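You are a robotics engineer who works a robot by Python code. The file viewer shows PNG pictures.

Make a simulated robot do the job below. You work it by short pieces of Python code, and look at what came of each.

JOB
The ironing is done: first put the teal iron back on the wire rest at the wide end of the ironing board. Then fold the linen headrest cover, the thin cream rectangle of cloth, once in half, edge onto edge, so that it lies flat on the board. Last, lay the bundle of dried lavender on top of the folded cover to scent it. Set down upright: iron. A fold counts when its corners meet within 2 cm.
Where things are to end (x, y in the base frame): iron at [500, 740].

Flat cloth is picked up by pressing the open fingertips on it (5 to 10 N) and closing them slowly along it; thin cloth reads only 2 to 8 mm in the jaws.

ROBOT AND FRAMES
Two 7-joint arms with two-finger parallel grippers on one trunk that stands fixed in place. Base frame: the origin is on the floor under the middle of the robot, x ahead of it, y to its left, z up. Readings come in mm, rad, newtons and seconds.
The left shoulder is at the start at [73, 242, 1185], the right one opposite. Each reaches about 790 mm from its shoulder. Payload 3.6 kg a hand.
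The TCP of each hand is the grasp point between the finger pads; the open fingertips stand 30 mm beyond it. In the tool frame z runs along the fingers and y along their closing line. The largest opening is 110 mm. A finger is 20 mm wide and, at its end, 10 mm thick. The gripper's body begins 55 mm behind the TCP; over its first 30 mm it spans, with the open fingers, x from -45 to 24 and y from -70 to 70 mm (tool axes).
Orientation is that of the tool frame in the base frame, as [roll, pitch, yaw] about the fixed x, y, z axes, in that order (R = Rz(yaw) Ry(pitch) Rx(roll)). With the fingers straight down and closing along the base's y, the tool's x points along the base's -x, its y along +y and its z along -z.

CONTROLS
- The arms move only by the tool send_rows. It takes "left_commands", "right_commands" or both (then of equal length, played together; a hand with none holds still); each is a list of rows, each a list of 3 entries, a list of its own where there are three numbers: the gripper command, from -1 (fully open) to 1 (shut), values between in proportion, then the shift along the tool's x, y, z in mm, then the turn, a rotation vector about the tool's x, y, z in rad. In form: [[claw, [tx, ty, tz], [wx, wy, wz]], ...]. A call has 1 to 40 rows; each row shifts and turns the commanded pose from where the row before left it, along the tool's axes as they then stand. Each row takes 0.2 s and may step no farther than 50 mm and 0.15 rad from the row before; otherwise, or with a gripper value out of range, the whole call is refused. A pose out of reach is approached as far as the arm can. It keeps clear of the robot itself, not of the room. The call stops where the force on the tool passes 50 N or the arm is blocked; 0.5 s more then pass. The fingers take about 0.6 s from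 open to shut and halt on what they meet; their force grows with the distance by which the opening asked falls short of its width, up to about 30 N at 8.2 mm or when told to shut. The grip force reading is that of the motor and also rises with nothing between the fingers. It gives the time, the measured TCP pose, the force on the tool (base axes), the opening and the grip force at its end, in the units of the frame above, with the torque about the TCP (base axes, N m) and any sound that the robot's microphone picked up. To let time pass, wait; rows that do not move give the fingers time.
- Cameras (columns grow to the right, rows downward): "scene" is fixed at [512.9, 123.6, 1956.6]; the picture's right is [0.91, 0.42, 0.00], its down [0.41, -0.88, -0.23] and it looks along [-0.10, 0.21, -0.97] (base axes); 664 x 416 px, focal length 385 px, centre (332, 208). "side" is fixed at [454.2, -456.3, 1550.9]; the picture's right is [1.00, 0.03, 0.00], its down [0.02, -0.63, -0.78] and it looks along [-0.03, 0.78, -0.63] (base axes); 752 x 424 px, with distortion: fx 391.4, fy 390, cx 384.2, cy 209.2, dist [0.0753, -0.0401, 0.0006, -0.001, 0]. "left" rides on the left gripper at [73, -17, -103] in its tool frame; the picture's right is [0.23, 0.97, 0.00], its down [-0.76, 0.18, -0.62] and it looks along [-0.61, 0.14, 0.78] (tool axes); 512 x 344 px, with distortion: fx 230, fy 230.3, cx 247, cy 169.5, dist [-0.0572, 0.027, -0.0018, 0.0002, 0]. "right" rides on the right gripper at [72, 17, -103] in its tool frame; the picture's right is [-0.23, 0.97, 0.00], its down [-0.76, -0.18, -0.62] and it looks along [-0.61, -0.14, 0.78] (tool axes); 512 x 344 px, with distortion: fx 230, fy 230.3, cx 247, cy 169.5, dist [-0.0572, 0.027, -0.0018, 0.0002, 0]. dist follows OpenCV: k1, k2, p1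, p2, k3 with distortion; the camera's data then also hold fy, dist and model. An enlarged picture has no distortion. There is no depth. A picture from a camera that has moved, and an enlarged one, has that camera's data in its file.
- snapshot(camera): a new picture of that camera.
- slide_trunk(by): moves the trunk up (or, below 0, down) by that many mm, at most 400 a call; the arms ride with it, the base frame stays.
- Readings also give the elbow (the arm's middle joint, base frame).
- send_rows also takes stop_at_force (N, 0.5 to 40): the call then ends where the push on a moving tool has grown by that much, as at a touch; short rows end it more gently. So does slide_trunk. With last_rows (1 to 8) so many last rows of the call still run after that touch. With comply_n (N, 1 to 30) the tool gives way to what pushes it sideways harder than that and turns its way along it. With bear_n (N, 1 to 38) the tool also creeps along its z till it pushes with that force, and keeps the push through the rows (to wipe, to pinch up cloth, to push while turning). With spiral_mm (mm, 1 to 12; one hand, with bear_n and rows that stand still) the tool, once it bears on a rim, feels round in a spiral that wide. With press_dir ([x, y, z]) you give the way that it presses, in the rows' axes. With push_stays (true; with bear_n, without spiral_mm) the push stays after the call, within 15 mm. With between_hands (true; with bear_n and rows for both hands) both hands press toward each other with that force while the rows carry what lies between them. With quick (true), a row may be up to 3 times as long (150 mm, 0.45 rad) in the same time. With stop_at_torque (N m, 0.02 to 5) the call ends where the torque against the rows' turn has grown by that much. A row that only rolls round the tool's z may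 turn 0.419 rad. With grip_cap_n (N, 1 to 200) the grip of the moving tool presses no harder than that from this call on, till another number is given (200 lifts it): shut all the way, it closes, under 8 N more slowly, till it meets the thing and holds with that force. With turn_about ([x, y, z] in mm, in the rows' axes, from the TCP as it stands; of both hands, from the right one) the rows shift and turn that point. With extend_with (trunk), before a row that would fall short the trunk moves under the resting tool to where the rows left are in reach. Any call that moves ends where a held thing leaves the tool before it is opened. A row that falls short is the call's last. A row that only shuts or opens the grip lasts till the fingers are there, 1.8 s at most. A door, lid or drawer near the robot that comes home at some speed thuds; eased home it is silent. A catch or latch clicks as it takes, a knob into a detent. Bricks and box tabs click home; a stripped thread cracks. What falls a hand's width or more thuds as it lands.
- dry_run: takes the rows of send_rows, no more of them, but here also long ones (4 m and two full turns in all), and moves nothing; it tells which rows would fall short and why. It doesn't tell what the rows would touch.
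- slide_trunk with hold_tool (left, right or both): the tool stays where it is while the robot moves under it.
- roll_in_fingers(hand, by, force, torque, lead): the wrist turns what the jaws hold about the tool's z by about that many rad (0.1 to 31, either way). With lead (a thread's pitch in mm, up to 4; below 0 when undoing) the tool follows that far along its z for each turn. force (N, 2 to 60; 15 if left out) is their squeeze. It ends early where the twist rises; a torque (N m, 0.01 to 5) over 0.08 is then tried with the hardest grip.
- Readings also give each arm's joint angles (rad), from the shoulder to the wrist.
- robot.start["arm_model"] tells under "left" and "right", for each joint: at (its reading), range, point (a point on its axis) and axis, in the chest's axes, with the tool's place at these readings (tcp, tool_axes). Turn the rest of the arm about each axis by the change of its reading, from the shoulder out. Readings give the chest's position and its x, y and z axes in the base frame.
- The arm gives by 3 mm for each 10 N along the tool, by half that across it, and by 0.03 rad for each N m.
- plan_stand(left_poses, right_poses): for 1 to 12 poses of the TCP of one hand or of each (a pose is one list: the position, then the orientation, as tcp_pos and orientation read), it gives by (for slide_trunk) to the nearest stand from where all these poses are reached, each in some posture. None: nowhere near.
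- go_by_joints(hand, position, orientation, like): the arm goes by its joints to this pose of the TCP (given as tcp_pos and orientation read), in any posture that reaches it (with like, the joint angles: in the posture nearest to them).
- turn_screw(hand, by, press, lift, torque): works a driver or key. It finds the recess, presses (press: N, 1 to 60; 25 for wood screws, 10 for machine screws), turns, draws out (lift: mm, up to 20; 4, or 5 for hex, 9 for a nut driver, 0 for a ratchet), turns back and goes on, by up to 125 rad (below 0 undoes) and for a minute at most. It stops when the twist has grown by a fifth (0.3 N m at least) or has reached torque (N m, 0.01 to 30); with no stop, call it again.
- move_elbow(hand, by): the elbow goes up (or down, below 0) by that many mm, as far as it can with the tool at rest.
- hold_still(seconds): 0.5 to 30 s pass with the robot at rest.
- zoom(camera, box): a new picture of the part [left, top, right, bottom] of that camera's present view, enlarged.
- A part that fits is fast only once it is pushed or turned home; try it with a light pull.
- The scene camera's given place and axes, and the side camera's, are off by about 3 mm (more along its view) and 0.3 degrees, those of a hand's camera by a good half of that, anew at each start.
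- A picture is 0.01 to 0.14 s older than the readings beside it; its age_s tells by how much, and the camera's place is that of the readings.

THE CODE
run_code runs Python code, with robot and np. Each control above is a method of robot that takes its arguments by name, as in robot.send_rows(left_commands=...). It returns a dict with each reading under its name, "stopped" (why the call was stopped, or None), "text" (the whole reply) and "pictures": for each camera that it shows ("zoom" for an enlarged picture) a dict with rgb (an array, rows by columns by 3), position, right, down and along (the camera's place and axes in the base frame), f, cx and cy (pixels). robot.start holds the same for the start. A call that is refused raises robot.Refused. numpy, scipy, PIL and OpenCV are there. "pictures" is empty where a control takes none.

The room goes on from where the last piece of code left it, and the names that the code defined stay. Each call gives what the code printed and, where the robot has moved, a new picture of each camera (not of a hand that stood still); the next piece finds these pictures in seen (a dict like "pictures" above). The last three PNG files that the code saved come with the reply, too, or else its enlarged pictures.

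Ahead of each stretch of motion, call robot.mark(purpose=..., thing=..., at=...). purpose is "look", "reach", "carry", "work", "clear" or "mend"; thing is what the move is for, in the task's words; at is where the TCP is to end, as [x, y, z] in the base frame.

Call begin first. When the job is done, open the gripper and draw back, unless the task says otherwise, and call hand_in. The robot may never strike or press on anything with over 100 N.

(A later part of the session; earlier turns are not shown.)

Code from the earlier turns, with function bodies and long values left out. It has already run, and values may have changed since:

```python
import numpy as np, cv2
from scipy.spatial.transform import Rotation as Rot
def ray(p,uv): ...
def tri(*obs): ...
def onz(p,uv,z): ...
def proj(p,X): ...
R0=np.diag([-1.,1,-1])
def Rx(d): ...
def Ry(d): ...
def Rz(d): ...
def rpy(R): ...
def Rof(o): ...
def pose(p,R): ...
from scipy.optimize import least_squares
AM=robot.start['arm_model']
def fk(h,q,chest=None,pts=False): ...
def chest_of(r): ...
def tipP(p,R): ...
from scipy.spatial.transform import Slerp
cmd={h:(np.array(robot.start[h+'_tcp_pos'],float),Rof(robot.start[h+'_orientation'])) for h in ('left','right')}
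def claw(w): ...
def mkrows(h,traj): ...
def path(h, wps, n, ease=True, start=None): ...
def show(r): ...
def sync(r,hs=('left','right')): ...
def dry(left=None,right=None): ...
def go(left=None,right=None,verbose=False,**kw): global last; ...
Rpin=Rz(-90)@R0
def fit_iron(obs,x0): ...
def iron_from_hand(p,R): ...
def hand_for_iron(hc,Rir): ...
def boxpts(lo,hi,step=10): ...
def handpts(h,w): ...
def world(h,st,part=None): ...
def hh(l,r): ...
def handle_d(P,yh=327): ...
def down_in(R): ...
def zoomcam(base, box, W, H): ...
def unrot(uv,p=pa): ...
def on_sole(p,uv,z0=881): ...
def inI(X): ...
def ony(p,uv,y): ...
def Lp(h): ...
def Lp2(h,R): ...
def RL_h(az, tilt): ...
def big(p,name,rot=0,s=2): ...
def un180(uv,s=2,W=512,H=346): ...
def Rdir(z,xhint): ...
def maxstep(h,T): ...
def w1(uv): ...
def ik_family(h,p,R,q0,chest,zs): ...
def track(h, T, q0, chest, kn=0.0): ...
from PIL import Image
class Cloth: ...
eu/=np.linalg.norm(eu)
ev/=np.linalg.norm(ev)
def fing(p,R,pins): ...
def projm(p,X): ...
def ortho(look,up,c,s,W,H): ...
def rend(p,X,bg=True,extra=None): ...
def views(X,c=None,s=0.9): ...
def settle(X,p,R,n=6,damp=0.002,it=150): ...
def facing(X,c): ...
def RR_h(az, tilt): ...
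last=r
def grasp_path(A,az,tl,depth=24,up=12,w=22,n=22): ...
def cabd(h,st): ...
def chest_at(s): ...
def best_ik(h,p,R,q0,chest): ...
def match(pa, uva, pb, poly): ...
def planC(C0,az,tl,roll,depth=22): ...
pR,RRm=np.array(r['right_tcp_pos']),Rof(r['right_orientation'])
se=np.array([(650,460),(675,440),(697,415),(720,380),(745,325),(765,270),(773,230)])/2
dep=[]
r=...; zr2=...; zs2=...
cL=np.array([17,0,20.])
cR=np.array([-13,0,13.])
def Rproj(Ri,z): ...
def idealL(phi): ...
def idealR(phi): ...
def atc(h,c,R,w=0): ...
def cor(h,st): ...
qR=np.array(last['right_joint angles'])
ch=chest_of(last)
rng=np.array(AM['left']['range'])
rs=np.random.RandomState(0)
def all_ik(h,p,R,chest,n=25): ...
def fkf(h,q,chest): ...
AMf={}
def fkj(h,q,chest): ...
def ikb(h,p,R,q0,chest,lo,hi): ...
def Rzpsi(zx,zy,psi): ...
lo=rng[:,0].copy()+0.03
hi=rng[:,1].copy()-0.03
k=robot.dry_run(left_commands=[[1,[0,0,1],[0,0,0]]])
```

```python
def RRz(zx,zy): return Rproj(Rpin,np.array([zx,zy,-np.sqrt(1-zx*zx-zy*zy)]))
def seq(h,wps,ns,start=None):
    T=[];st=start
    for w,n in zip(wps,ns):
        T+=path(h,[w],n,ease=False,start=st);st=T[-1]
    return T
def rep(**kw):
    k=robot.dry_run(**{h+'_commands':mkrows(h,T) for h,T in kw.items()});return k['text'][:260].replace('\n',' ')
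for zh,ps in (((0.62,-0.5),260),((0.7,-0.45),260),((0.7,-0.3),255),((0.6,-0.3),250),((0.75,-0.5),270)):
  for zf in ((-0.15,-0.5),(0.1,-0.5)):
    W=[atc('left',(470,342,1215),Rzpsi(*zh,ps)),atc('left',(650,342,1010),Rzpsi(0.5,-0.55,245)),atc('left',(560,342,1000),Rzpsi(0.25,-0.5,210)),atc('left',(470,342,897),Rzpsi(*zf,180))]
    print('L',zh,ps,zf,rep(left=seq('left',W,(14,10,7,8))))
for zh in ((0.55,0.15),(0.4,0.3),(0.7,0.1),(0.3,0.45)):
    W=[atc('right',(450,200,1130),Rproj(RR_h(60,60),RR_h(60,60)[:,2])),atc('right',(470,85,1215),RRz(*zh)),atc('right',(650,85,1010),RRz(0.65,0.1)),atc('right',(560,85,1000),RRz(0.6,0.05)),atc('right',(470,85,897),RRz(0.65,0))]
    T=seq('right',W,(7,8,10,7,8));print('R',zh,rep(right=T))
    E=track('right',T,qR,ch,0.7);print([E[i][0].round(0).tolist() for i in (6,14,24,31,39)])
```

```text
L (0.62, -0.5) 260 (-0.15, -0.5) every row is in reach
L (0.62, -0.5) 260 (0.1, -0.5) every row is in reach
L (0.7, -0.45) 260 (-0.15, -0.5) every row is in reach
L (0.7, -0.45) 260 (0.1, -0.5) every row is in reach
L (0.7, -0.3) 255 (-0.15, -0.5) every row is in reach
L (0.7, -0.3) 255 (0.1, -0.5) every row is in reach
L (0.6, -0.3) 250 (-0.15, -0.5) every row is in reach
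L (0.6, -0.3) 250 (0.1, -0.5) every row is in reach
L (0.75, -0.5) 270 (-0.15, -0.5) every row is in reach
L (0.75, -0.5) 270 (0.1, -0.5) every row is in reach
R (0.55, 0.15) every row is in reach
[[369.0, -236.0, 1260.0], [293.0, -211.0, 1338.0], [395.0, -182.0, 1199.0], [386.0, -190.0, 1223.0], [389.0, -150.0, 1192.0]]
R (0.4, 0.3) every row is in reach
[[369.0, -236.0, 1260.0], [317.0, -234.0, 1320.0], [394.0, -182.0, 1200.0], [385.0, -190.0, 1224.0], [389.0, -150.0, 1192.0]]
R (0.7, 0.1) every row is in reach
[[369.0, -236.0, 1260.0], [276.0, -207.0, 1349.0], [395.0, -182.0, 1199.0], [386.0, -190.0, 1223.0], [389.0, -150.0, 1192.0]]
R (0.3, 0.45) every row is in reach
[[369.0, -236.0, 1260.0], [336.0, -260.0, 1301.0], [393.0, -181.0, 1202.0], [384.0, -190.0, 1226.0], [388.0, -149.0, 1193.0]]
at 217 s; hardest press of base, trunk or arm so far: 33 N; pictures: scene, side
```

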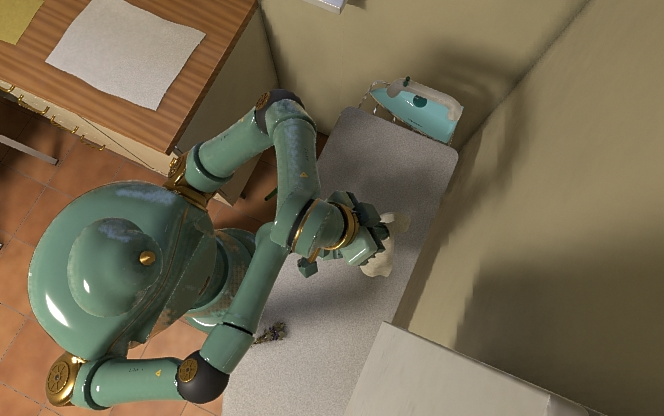

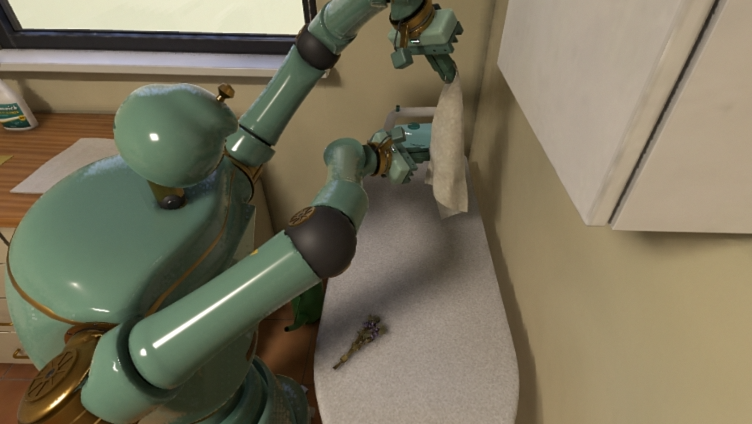

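```python
RLh=Rzpsi(0.66,-0.5,262);RRh=RRz(0.5,0.2)
pl,Rl=cmd['left'];pr,Rr=cmd['right']
def mid(Ra,Rb,t):return Slerp([0,1],Rot.from_matrix([Ra,Rb]))(t).as_matrix()
n=30
TL=path('left',[atc('left',(535,305,1278),mid(Rl,RLh,0.62)),atc('left',(505,335,1262),RLh)],n)
TR=path('right',[atc('right',(470,255,1112),mid(Rr,RRh,0.15)),atc('right',(455,190,1165),mid(Rr,RRh,0.55)),atc('right',(480,140,1238),RRh)],n)
print([round(np.linalg.norm(cor('left',a)-cor('right',b))) for a,b in zip(TL,TR)])
print([round(hh(a,b)) for a,b in zip(TL,TR)])
print(maxstep('left',TL),maxstep('right',TR),rep(left=TL,right=TR),min(cabd('left',a) for a in TL),min(cabd('right',a) for a in TR))
print('eu',RLh@eu,'ev',RLh@ev,'n',RLh[:,1])
```

```text
[199, 197, 195, 194, 192, 190, 188, 186, 184, 182, 180, 178, 177, 177, 177, 178, 179, 180, 181, 182, 183, 184, 186, 187, 189, 191, 193, 195, 197, 198]
[101, 102, 101, 99, 97, 95, 93, 92, 90, 87, 82, 78, 75, 72, 70, 69, 68, 68, 69, 70, 71, 73, 75, 78, 81, 84, 87, 90, 93, 95]
(np.float64(5.4), np.float64(0.054)) (np.float64(10.9), np.float64(0.081)) every row is in reach 71.77483720330181 92.49869623284394
eu [ 0.   1.  -0.1] ev [ 0.7 -0.1 -0.7] n [-0.7 -0.1 -0.7]
at 217 s; hardest press of base, trunk or arm so far: 33 N; pictures: scene, side
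```

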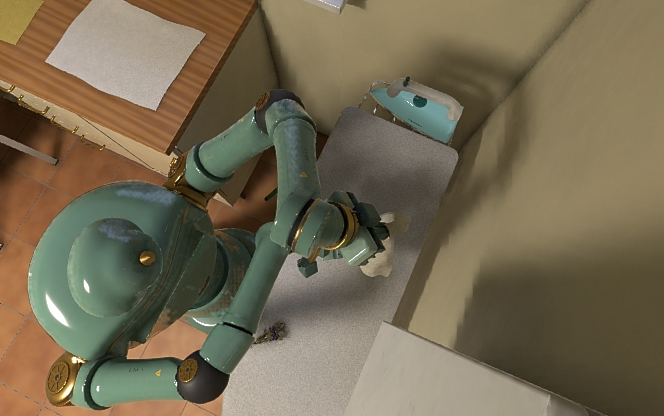

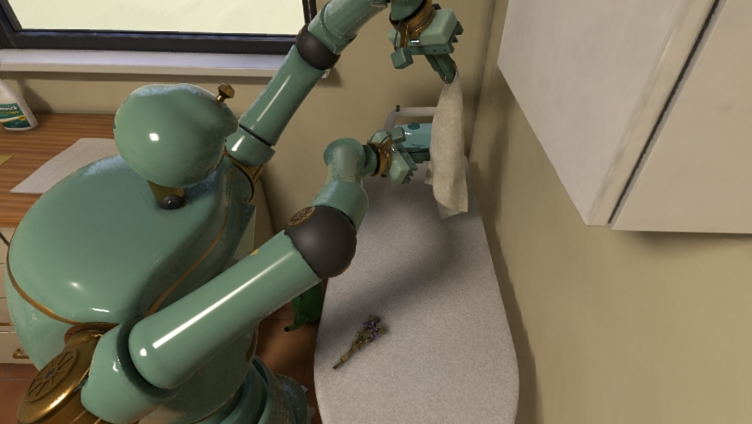

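```python
def ang(Ra,Rb):return round(np.degrees(Rot.from_matrix(Ra.T@Rb).magnitude()))
ch_=None
for zh,ps in (((0.62,-0.6),295),((0.62,-0.6),285),((0.66,-0.55),280),((0.62,-0.6),272),((0.66,-0.5),262)):
    Rh=Rzpsi(*zh,ps)
    T=path('left',[atc('left',(535,305,1278),mid(Rl,Rh,0.6)),atc('left',(505,335,1262),Rh)],n)
    t=rep(left=T,right=TR);c_=round(min(hh(a,b) for a,b in zip(T[::2],TR[::2])))
    print(zh,ps,ang(Rh,idealL(0)),Rh@eu,c_,t[:120])
    if ch_ is None and 'every row' in t and c_>45:ch_=(T,Rh)
TL,RLh=ch_
robot.mark(purpose='mend',thing='linen headrest cover',at=[float(x) for x in TR[-1][0]])
r=go(left=TL,right=TR)
r=robot.hold_still(seconds=1.0)
zs2=robot.zoom(camera='side',box=[300,40,560,290])['pictures']['zoom']
zc2=robot.zoom(camera='scene',box=[270,190,450,330])['pictures']['zoom']
big(zs2,'a.png');big(zc2,'b.png')
```

```text
(0.62, -0.6) 295 73 [-0.3  0.8 -0.5] 101 every row is in reach
(0.62, -0.6) 285 75 [-0.2  0.9 -0.5] 95 every row is in reach
(0.66, -0.55) 280 81 [-0.2  0.9 -0.4] 86 every row is in reach
(0.62, -0.6) 272 80 [-0.1  0.9 -0.4] 86 every row is in reach
(0.66, -0.5) 262 93 [ 0.   1.  -0.1] 69 every row is in reach
stopped: None t 223.2
left [491.4, 356.7, 1257.4] [-2.59, -0.939, -1.427] F [0.7, 0.3, -1.1] T [0.01, -0.01, -0.03] open 1.5 grip 29.7 elbow [171.4, 539.5, 1158.0] q [-0.421, 1.791, 1.449, 1.693, 2.639, -1.518, 2.971]
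right [470.8, 151.5, 1250.4] [2.601, -0.2, 1.63] F [-0.4, -0.1, 0.3] T [0.01, 0.0, -0.07] open 1.9 grip 30.2 elbow [283.6, -148.2, 1327.4] q [2.775, -0.204, -1.676, 1.04, -1.583, 1.71, -0.808]
chest [90.0, 0.3, 1089.4] [[0.9686, -0.0001, -0.2488], [0.0, 1.0, -0.0004], [0.2488, 0.0004, 0.9686]] [-204.0, 559.0]
at 225 s; hardest press of base, trunk or arm so far: 33 N; pictures: scene, right, left, side, a.png, b.png
```

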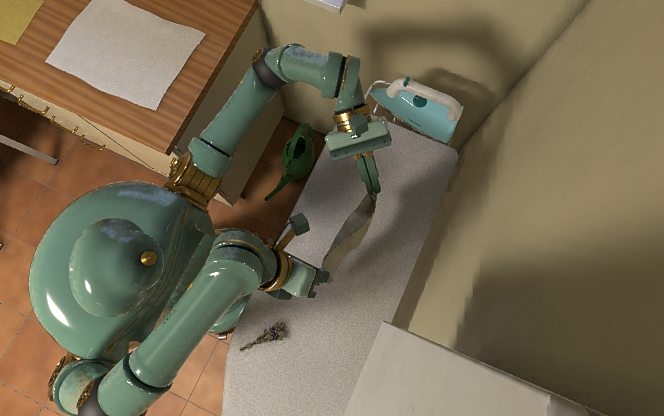

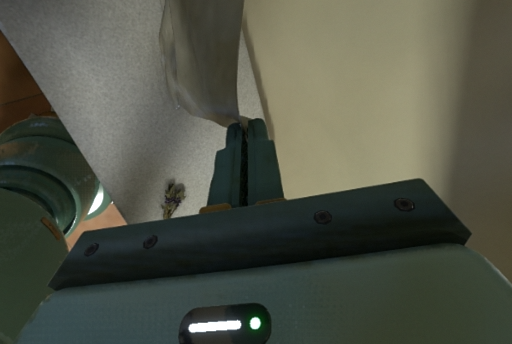

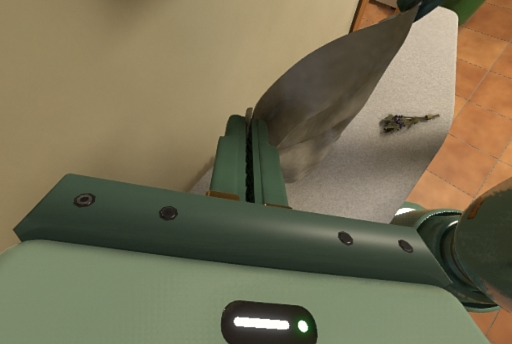

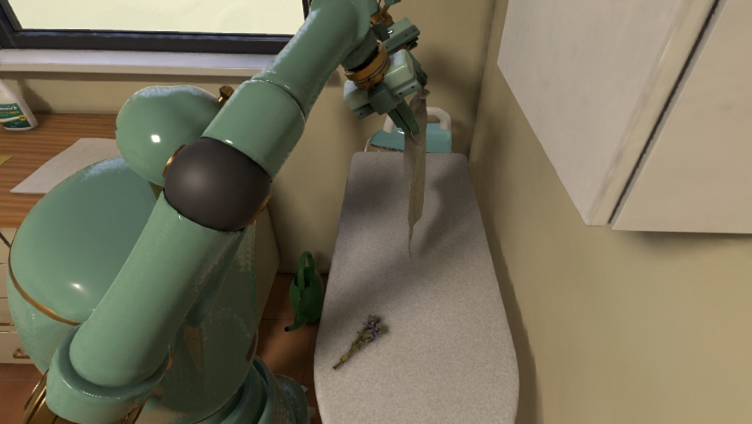

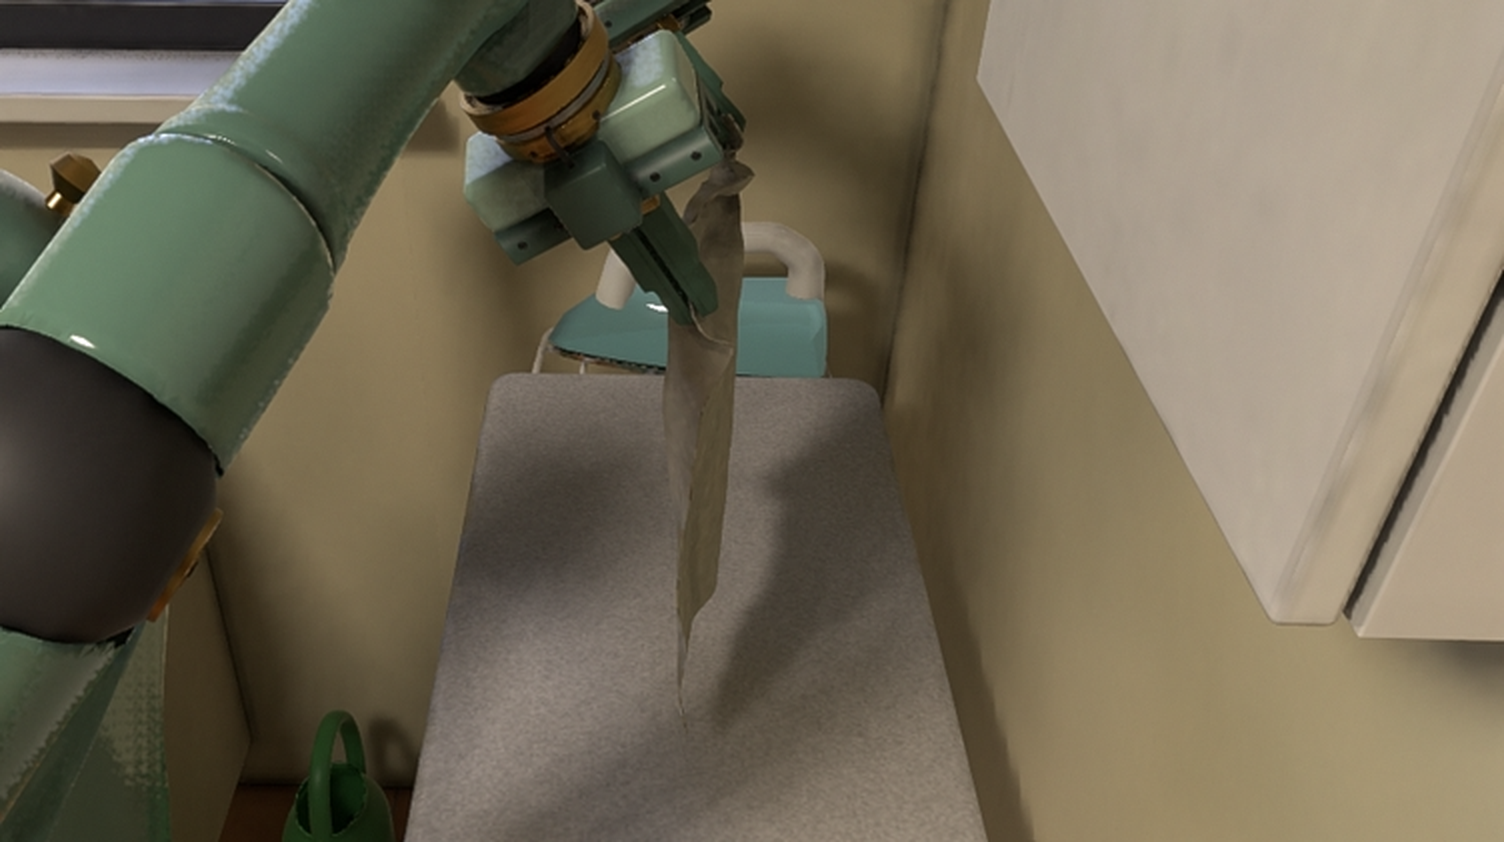

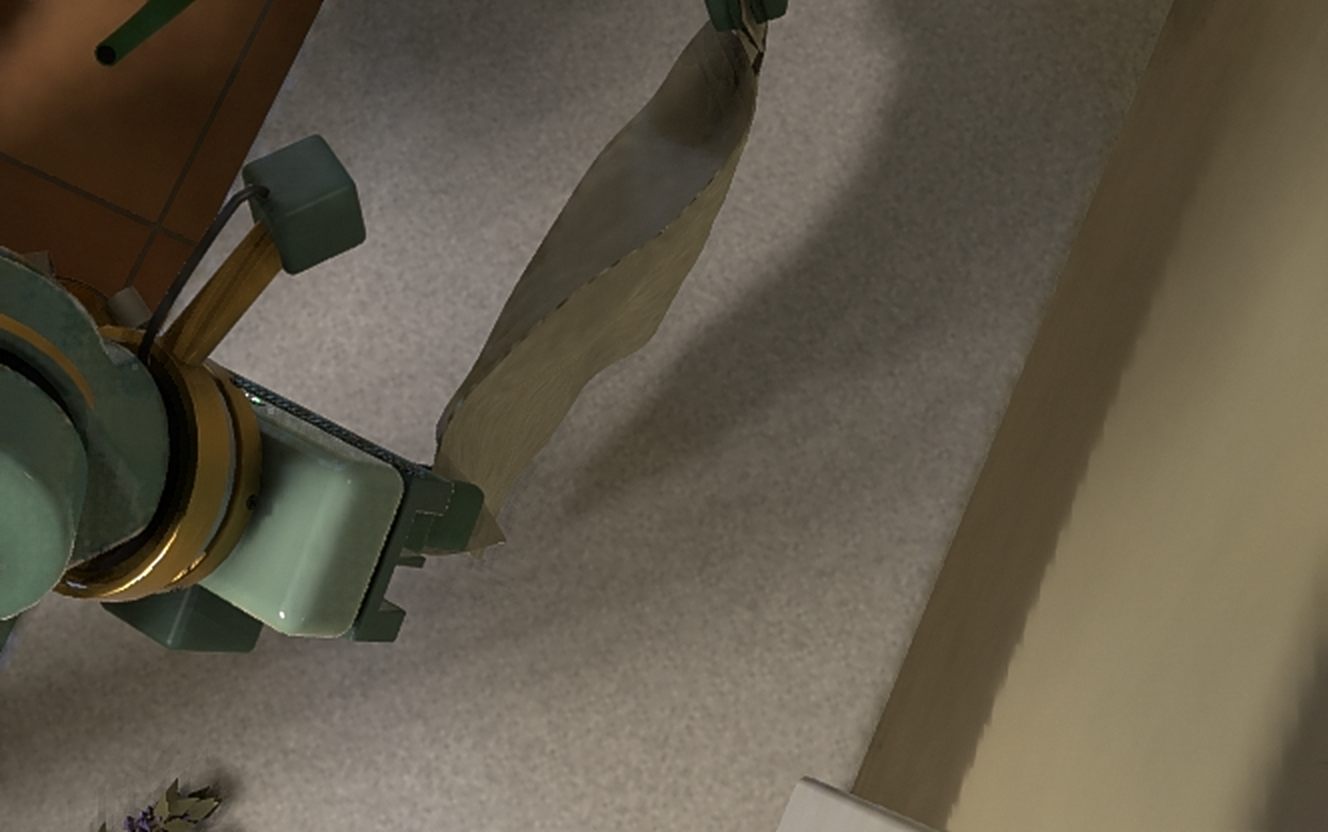

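```python
a1=robot.zoom(camera='scene',box=[340,175,405,235])['pictures']['zoom']
a2=robot.zoom(camera='side',box=[385,65,465,145])['pictures']['zoom']
a3=robot.zoom(camera='left',box=[170,0,450,230])['pictures']['zoom']
big(a1,'a.png');big(a2,'b.png');big(a3,'c.png',0,3)
```

```text
at 227 s; hardest press of base, trunk or arm so far: 33 N; pictures: a.png, b.png, c.png
```

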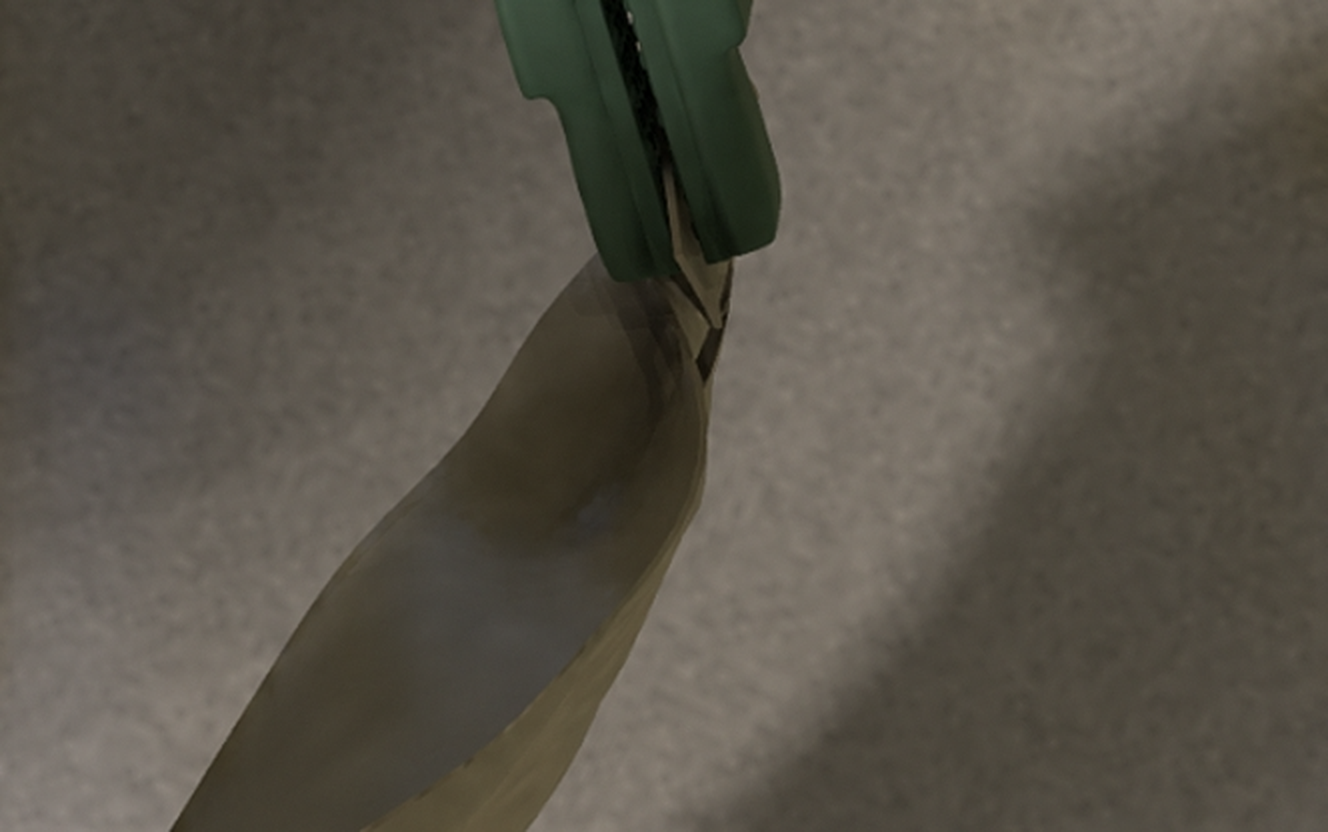

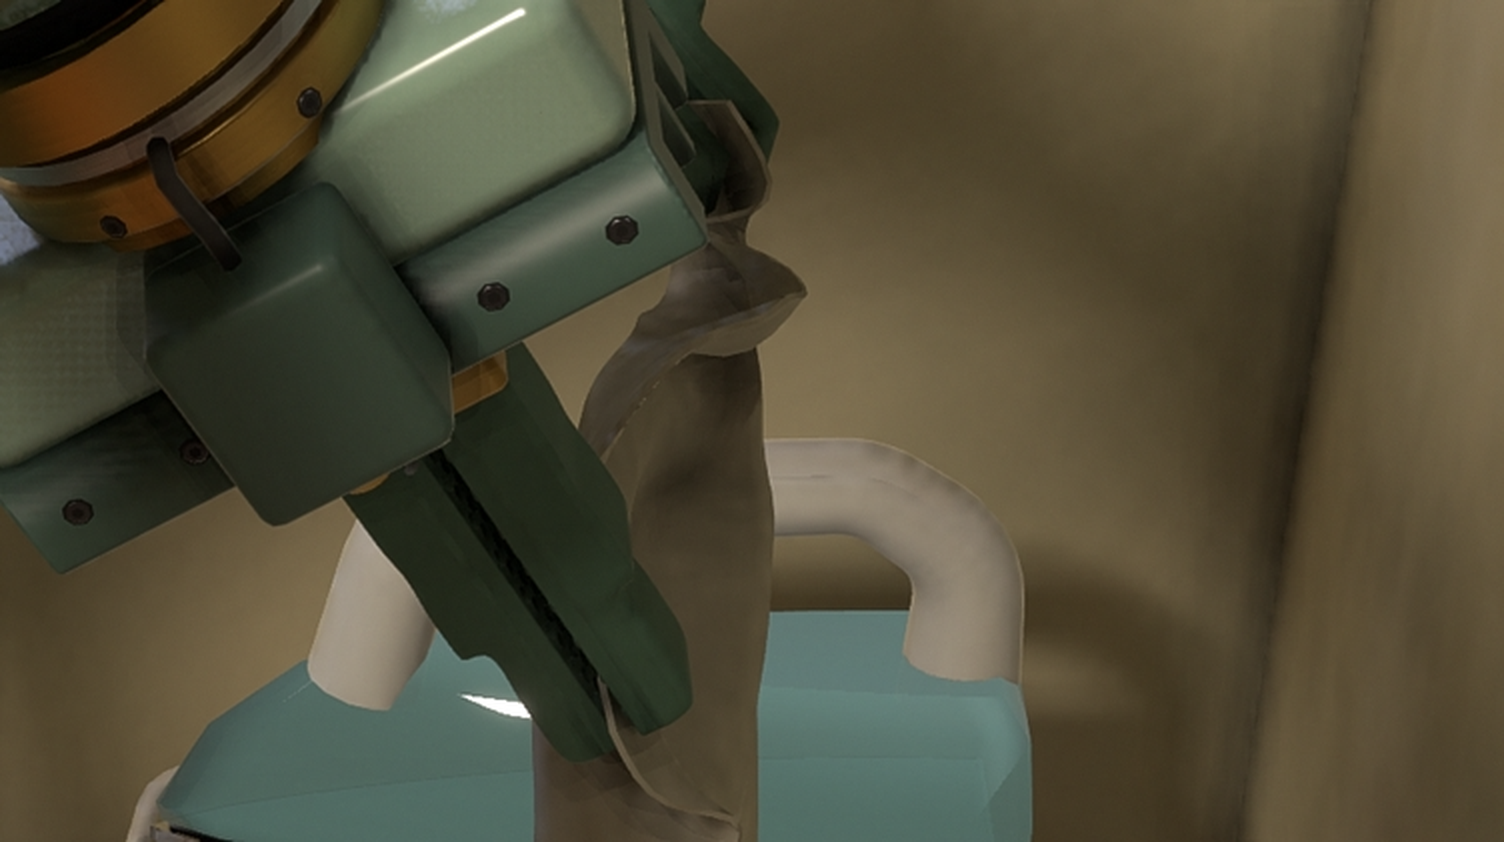

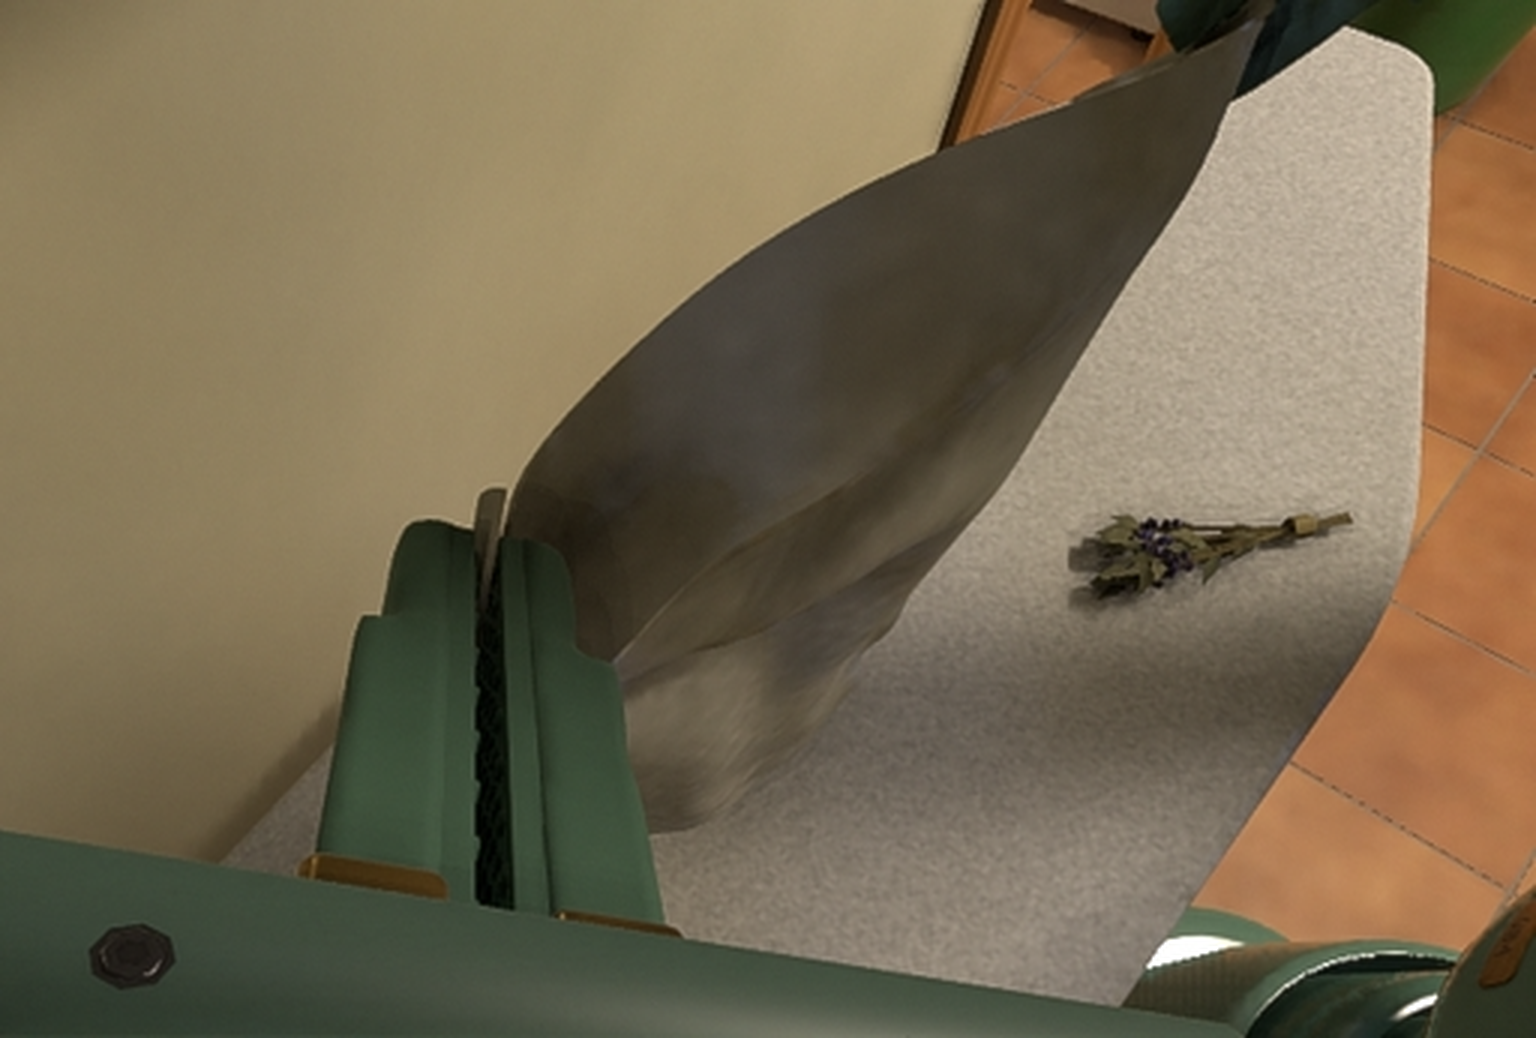

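```python
a2=robot.zoom(camera='side',box=[390,62,470,132])['pictures']['zoom']
im=a2['rgb'];print(im.shape)
c=im[40:240,290:450].astype(float);c=np.clip((c/140)**0.8*255,0,255).astype(np.uint8)
Image.fromarray(c).resize((160*6,200*6),Image.BICUBIC).save('a.png')
c=a1['rgb'][60:300,240:420].astype(float);c=np.clip((c/130)**0.8*255,0,255).astype(np.uint8)
Image.fromarray(c).resize((180*5,240*5),Image.BICUBIC).save('b.png')
pL,RLm=np.array(r['left_tcp_pos']),Rof(r['left_orientation'])
Dt=pL+RLm@cL;print(Dt,(proj(a2,Dt)-[290,40])*6,(proj(a1,Dt)-[240,60])*5)
for s_ in (15,30):print((proj(a2,Dt+RLm@ev*s_)-[290,40])*6,(proj(a2,Dt+RLm@eu*s_)-[290,40])*6)
```

```text
(421, 752, 3)
[ 505.4  334.6 1261.2] [253.  212.5] [554.  314.4]
[384.1 454.6] [146.7 272.8]
[513.9 694.5] [ 44.  330.9]
at 227 s; hardest press of base, trunk or arm so far: 33 N; pictures: a.png, b.png
```

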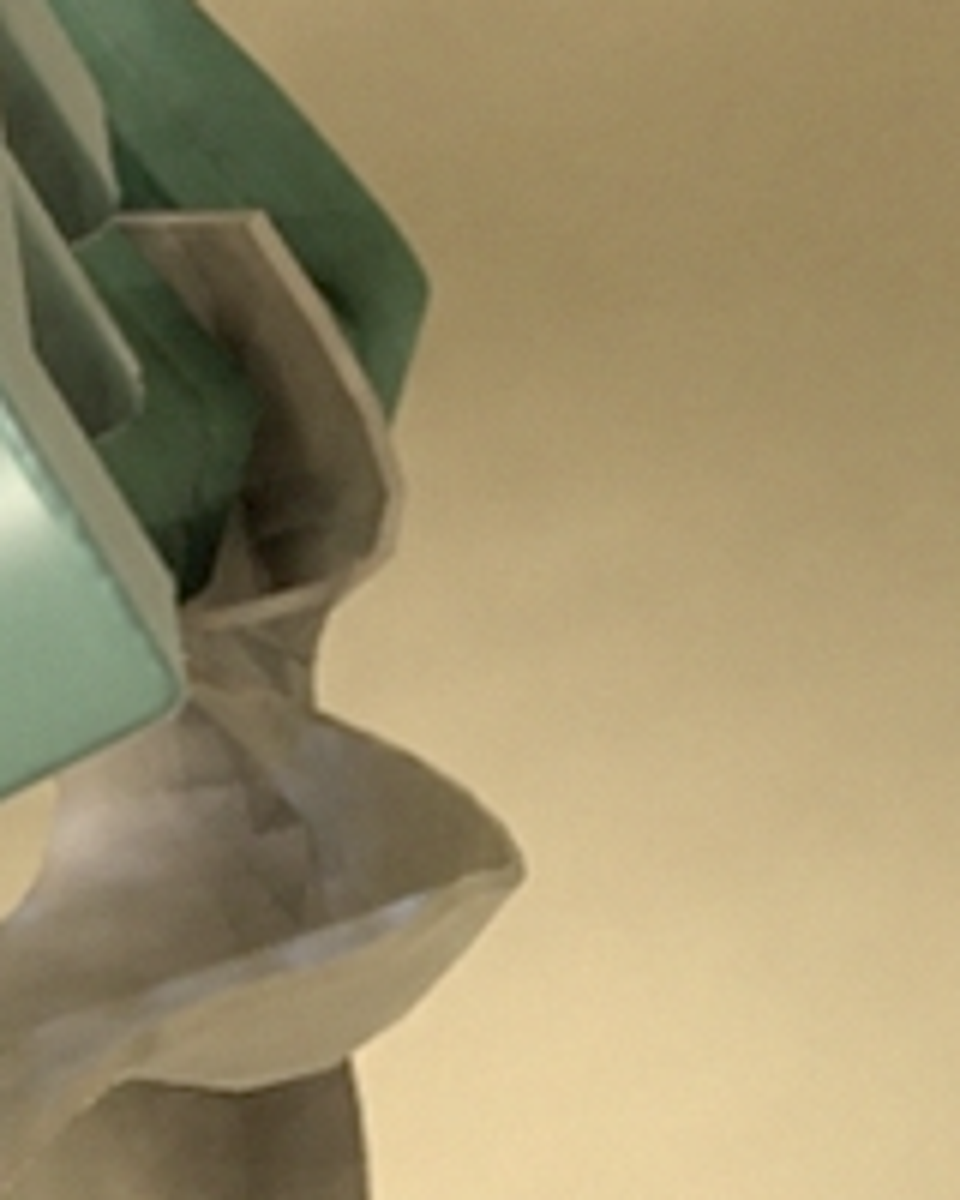

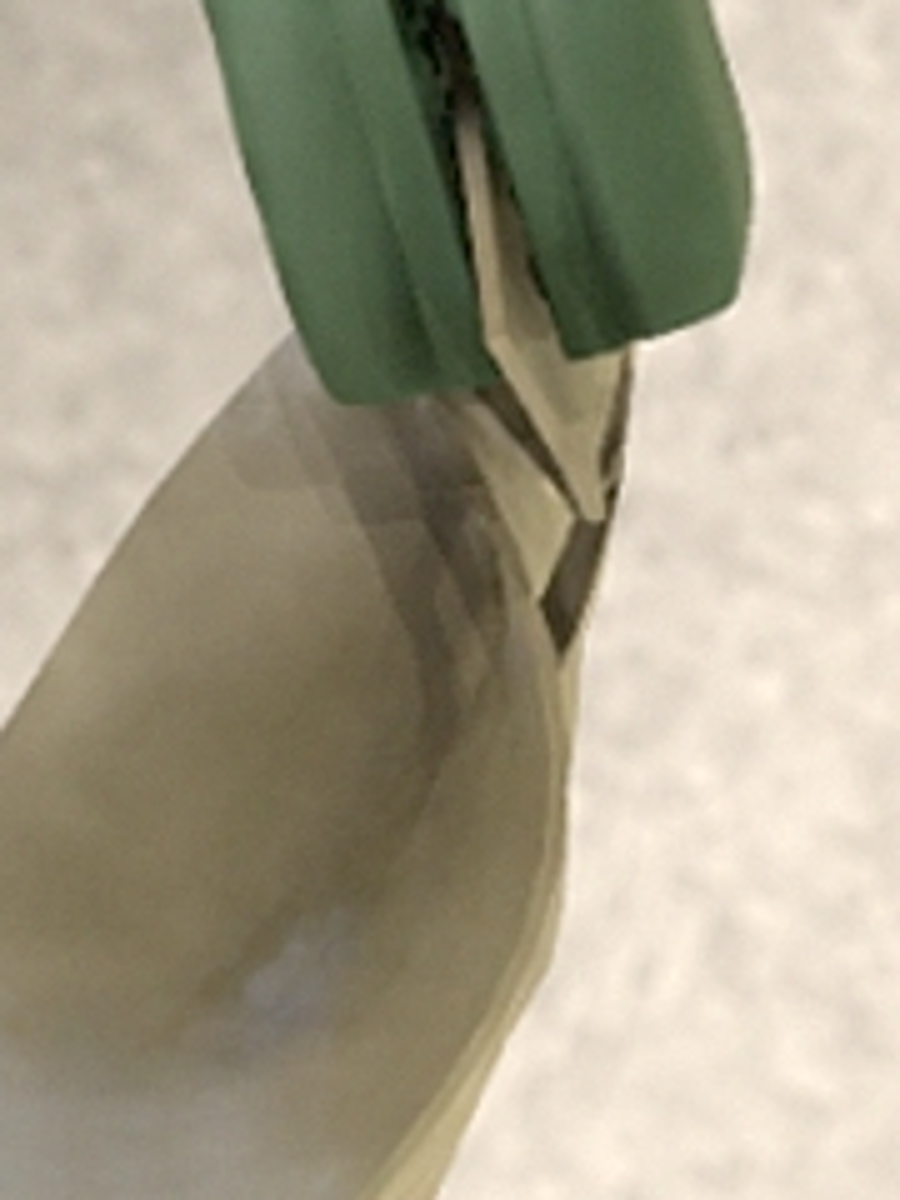

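```python
def spinL(c0,c1,z0,z1,p0,p1,n,ease=True):
    t=np.arange(1,n+1)/n
    if ease:t=0.5*t+0.5*(0.5-0.5*np.cos(np.pi*t))
    c0,c1,z0,z1=map(lambda a:np.array(a,float),(c0,c1,z0,z1))
    return [atc('left',c0+(c1-c0)*s,Rzpsi(*(z0+(z1-z0)*min(1,2*s)),p0+(p1-p0)*s)) for s in t]
D0=cor('left',cmd['left'])
for z1 in ((0.62,-0.6),(0.5,-0.6),(0.4,-0.55),(0.3,-0.55),(0.4,-0.4)):
    T=spinL(D0,D0+[0,0,-5],(0.62,-0.6),z1,295,150,18,False);T+=spinL(D0+[0,0,-5],D0+[0,0,-10],z1,z1,150,-30,22,False)
    print(z1,rep(left=T),round(min(hh(a,(cmd['right'][0],cmd['right'][1],0)) for a in T[::2])))
```

```text
(0.62, -0.6) every row is in reach 79
(0.5, -0.6) every row is in reach 78
(0.4, -0.55) every row is in reach 72
(0.3, -0.55) left hand would fall short: row 7, 8, 9 (row 7: joint 5 at its end (1 is at the shoulder); short by 2.0 mm and 0.052 rad; another posture of the arm reaches the last pose; with extend_with the robot looks for a place from which the rows are in reach) 73
(0.4, -0.4) every row is in reach 57
at 227 s; hardest press of base, trunk or arm so far: 33 N; pictures: scene, side
```

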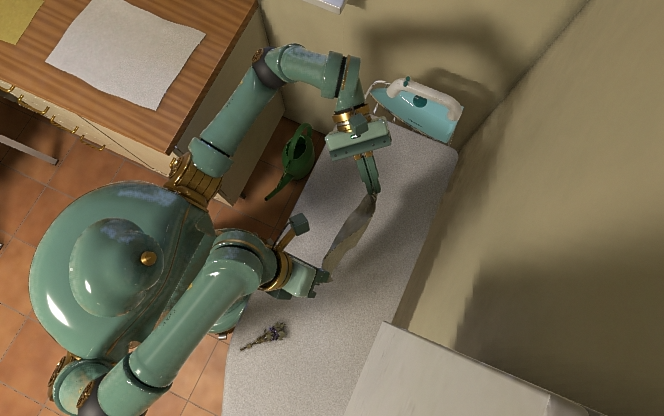

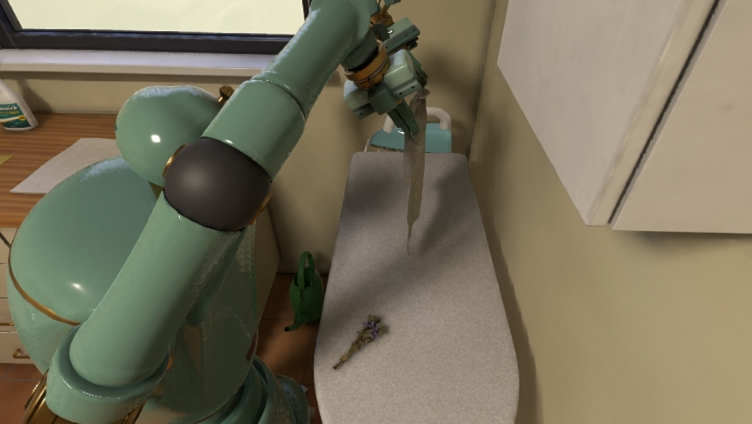

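```python
def spinT(c0,c1,z0,z1,p0,p1,n,ease=True):
    t=np.arange(1,n+1)/n
    if ease:t=0.6*t+0.4*(0.5-0.5*np.cos(np.pi*t))
    c0,c1,z0,z1=map(lambda a:np.array(a,float),(c0,c1,z0,z1));T=[]
    for s in t:
        R=Rzpsi(*(z0+(z1-z0)*s),p0+(p1-p0)*s);T.append((tipP(c0+(c1-c0)*s,R),R,0))
    return T
t0_=cmd['left'][0]+30*cmd['left'][1][:,2]
TL=spinT(t0_,t0_+[0,0,0],(0.62,-0.6),(0.42,-0.56),295,175,19)
print(maxstep('left',TL),rep(left=TL))
robot.mark(purpose='mend',thing='linen headrest cover',at=[float(x) for x in TL[-1][0]])
r=go(left=TL)
def crop(p,box,name,s,g=135):
    l,t,r_,b=box;c=p['rgb'][t:b,l:r_].astype(float);c=np.clip((c/g)**0.8*255,0,255).astype(np.uint8)
    Image.fromarray(c).resize(((r_-l)*s,(b-t)*s),Image.BICUBIC).save(name)
a1=robot.zoom(camera='scene',box=[330,180,420,240])['pictures']['zoom']
a2=robot.zoom(camera='side',box=[390,62,470,132])['pictures']['zoom']
a3=robot.snapshot(camera='left')['pictures']['left']
big(a1,'a.png');crop(a2,(240,20,520,300),'b.png',4);big(a3,'c.png')
```

```text
(np.float64(0.6), np.float64(0.133)) every row is in reach
stopped: None t 230.9
left [496.3, 355.7, 1264.7] [-2.513, 0.486, -3.068] F [-0.3, -1.0, -0.1] T [-0.02, 0.03, 0.01] open 1.5 grip 29.8 elbow [226.5, 514.7, 1189.0] q [-0.625, 2.0, 1.716, 1.428, 2.85, -2.042, 1.173]
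right [471.0, 151.5, 1250.7] [2.601, -0.201, 1.63] F [1.1, 0.1, 0.2] T [0.02, -0.05, -0.06] open 1.9 grip 30.4 elbow [284.9, -149.6, 1328.1] q [2.772, -0.202, -1.677, 1.044, -1.585, 1.707, -0.805]
chest [89.2, 0.9, 1089.2] [[0.9689, -0.0001, -0.2475], [0.0, 1.0, -0.0004], [0.2475, 0.0004, 0.9689]] [-204.0, 559.0]
at 232 s; hardest press of base, trunk or arm so far: 33 N; pictures: scene, left, side, a.png, b.png, c.png
```

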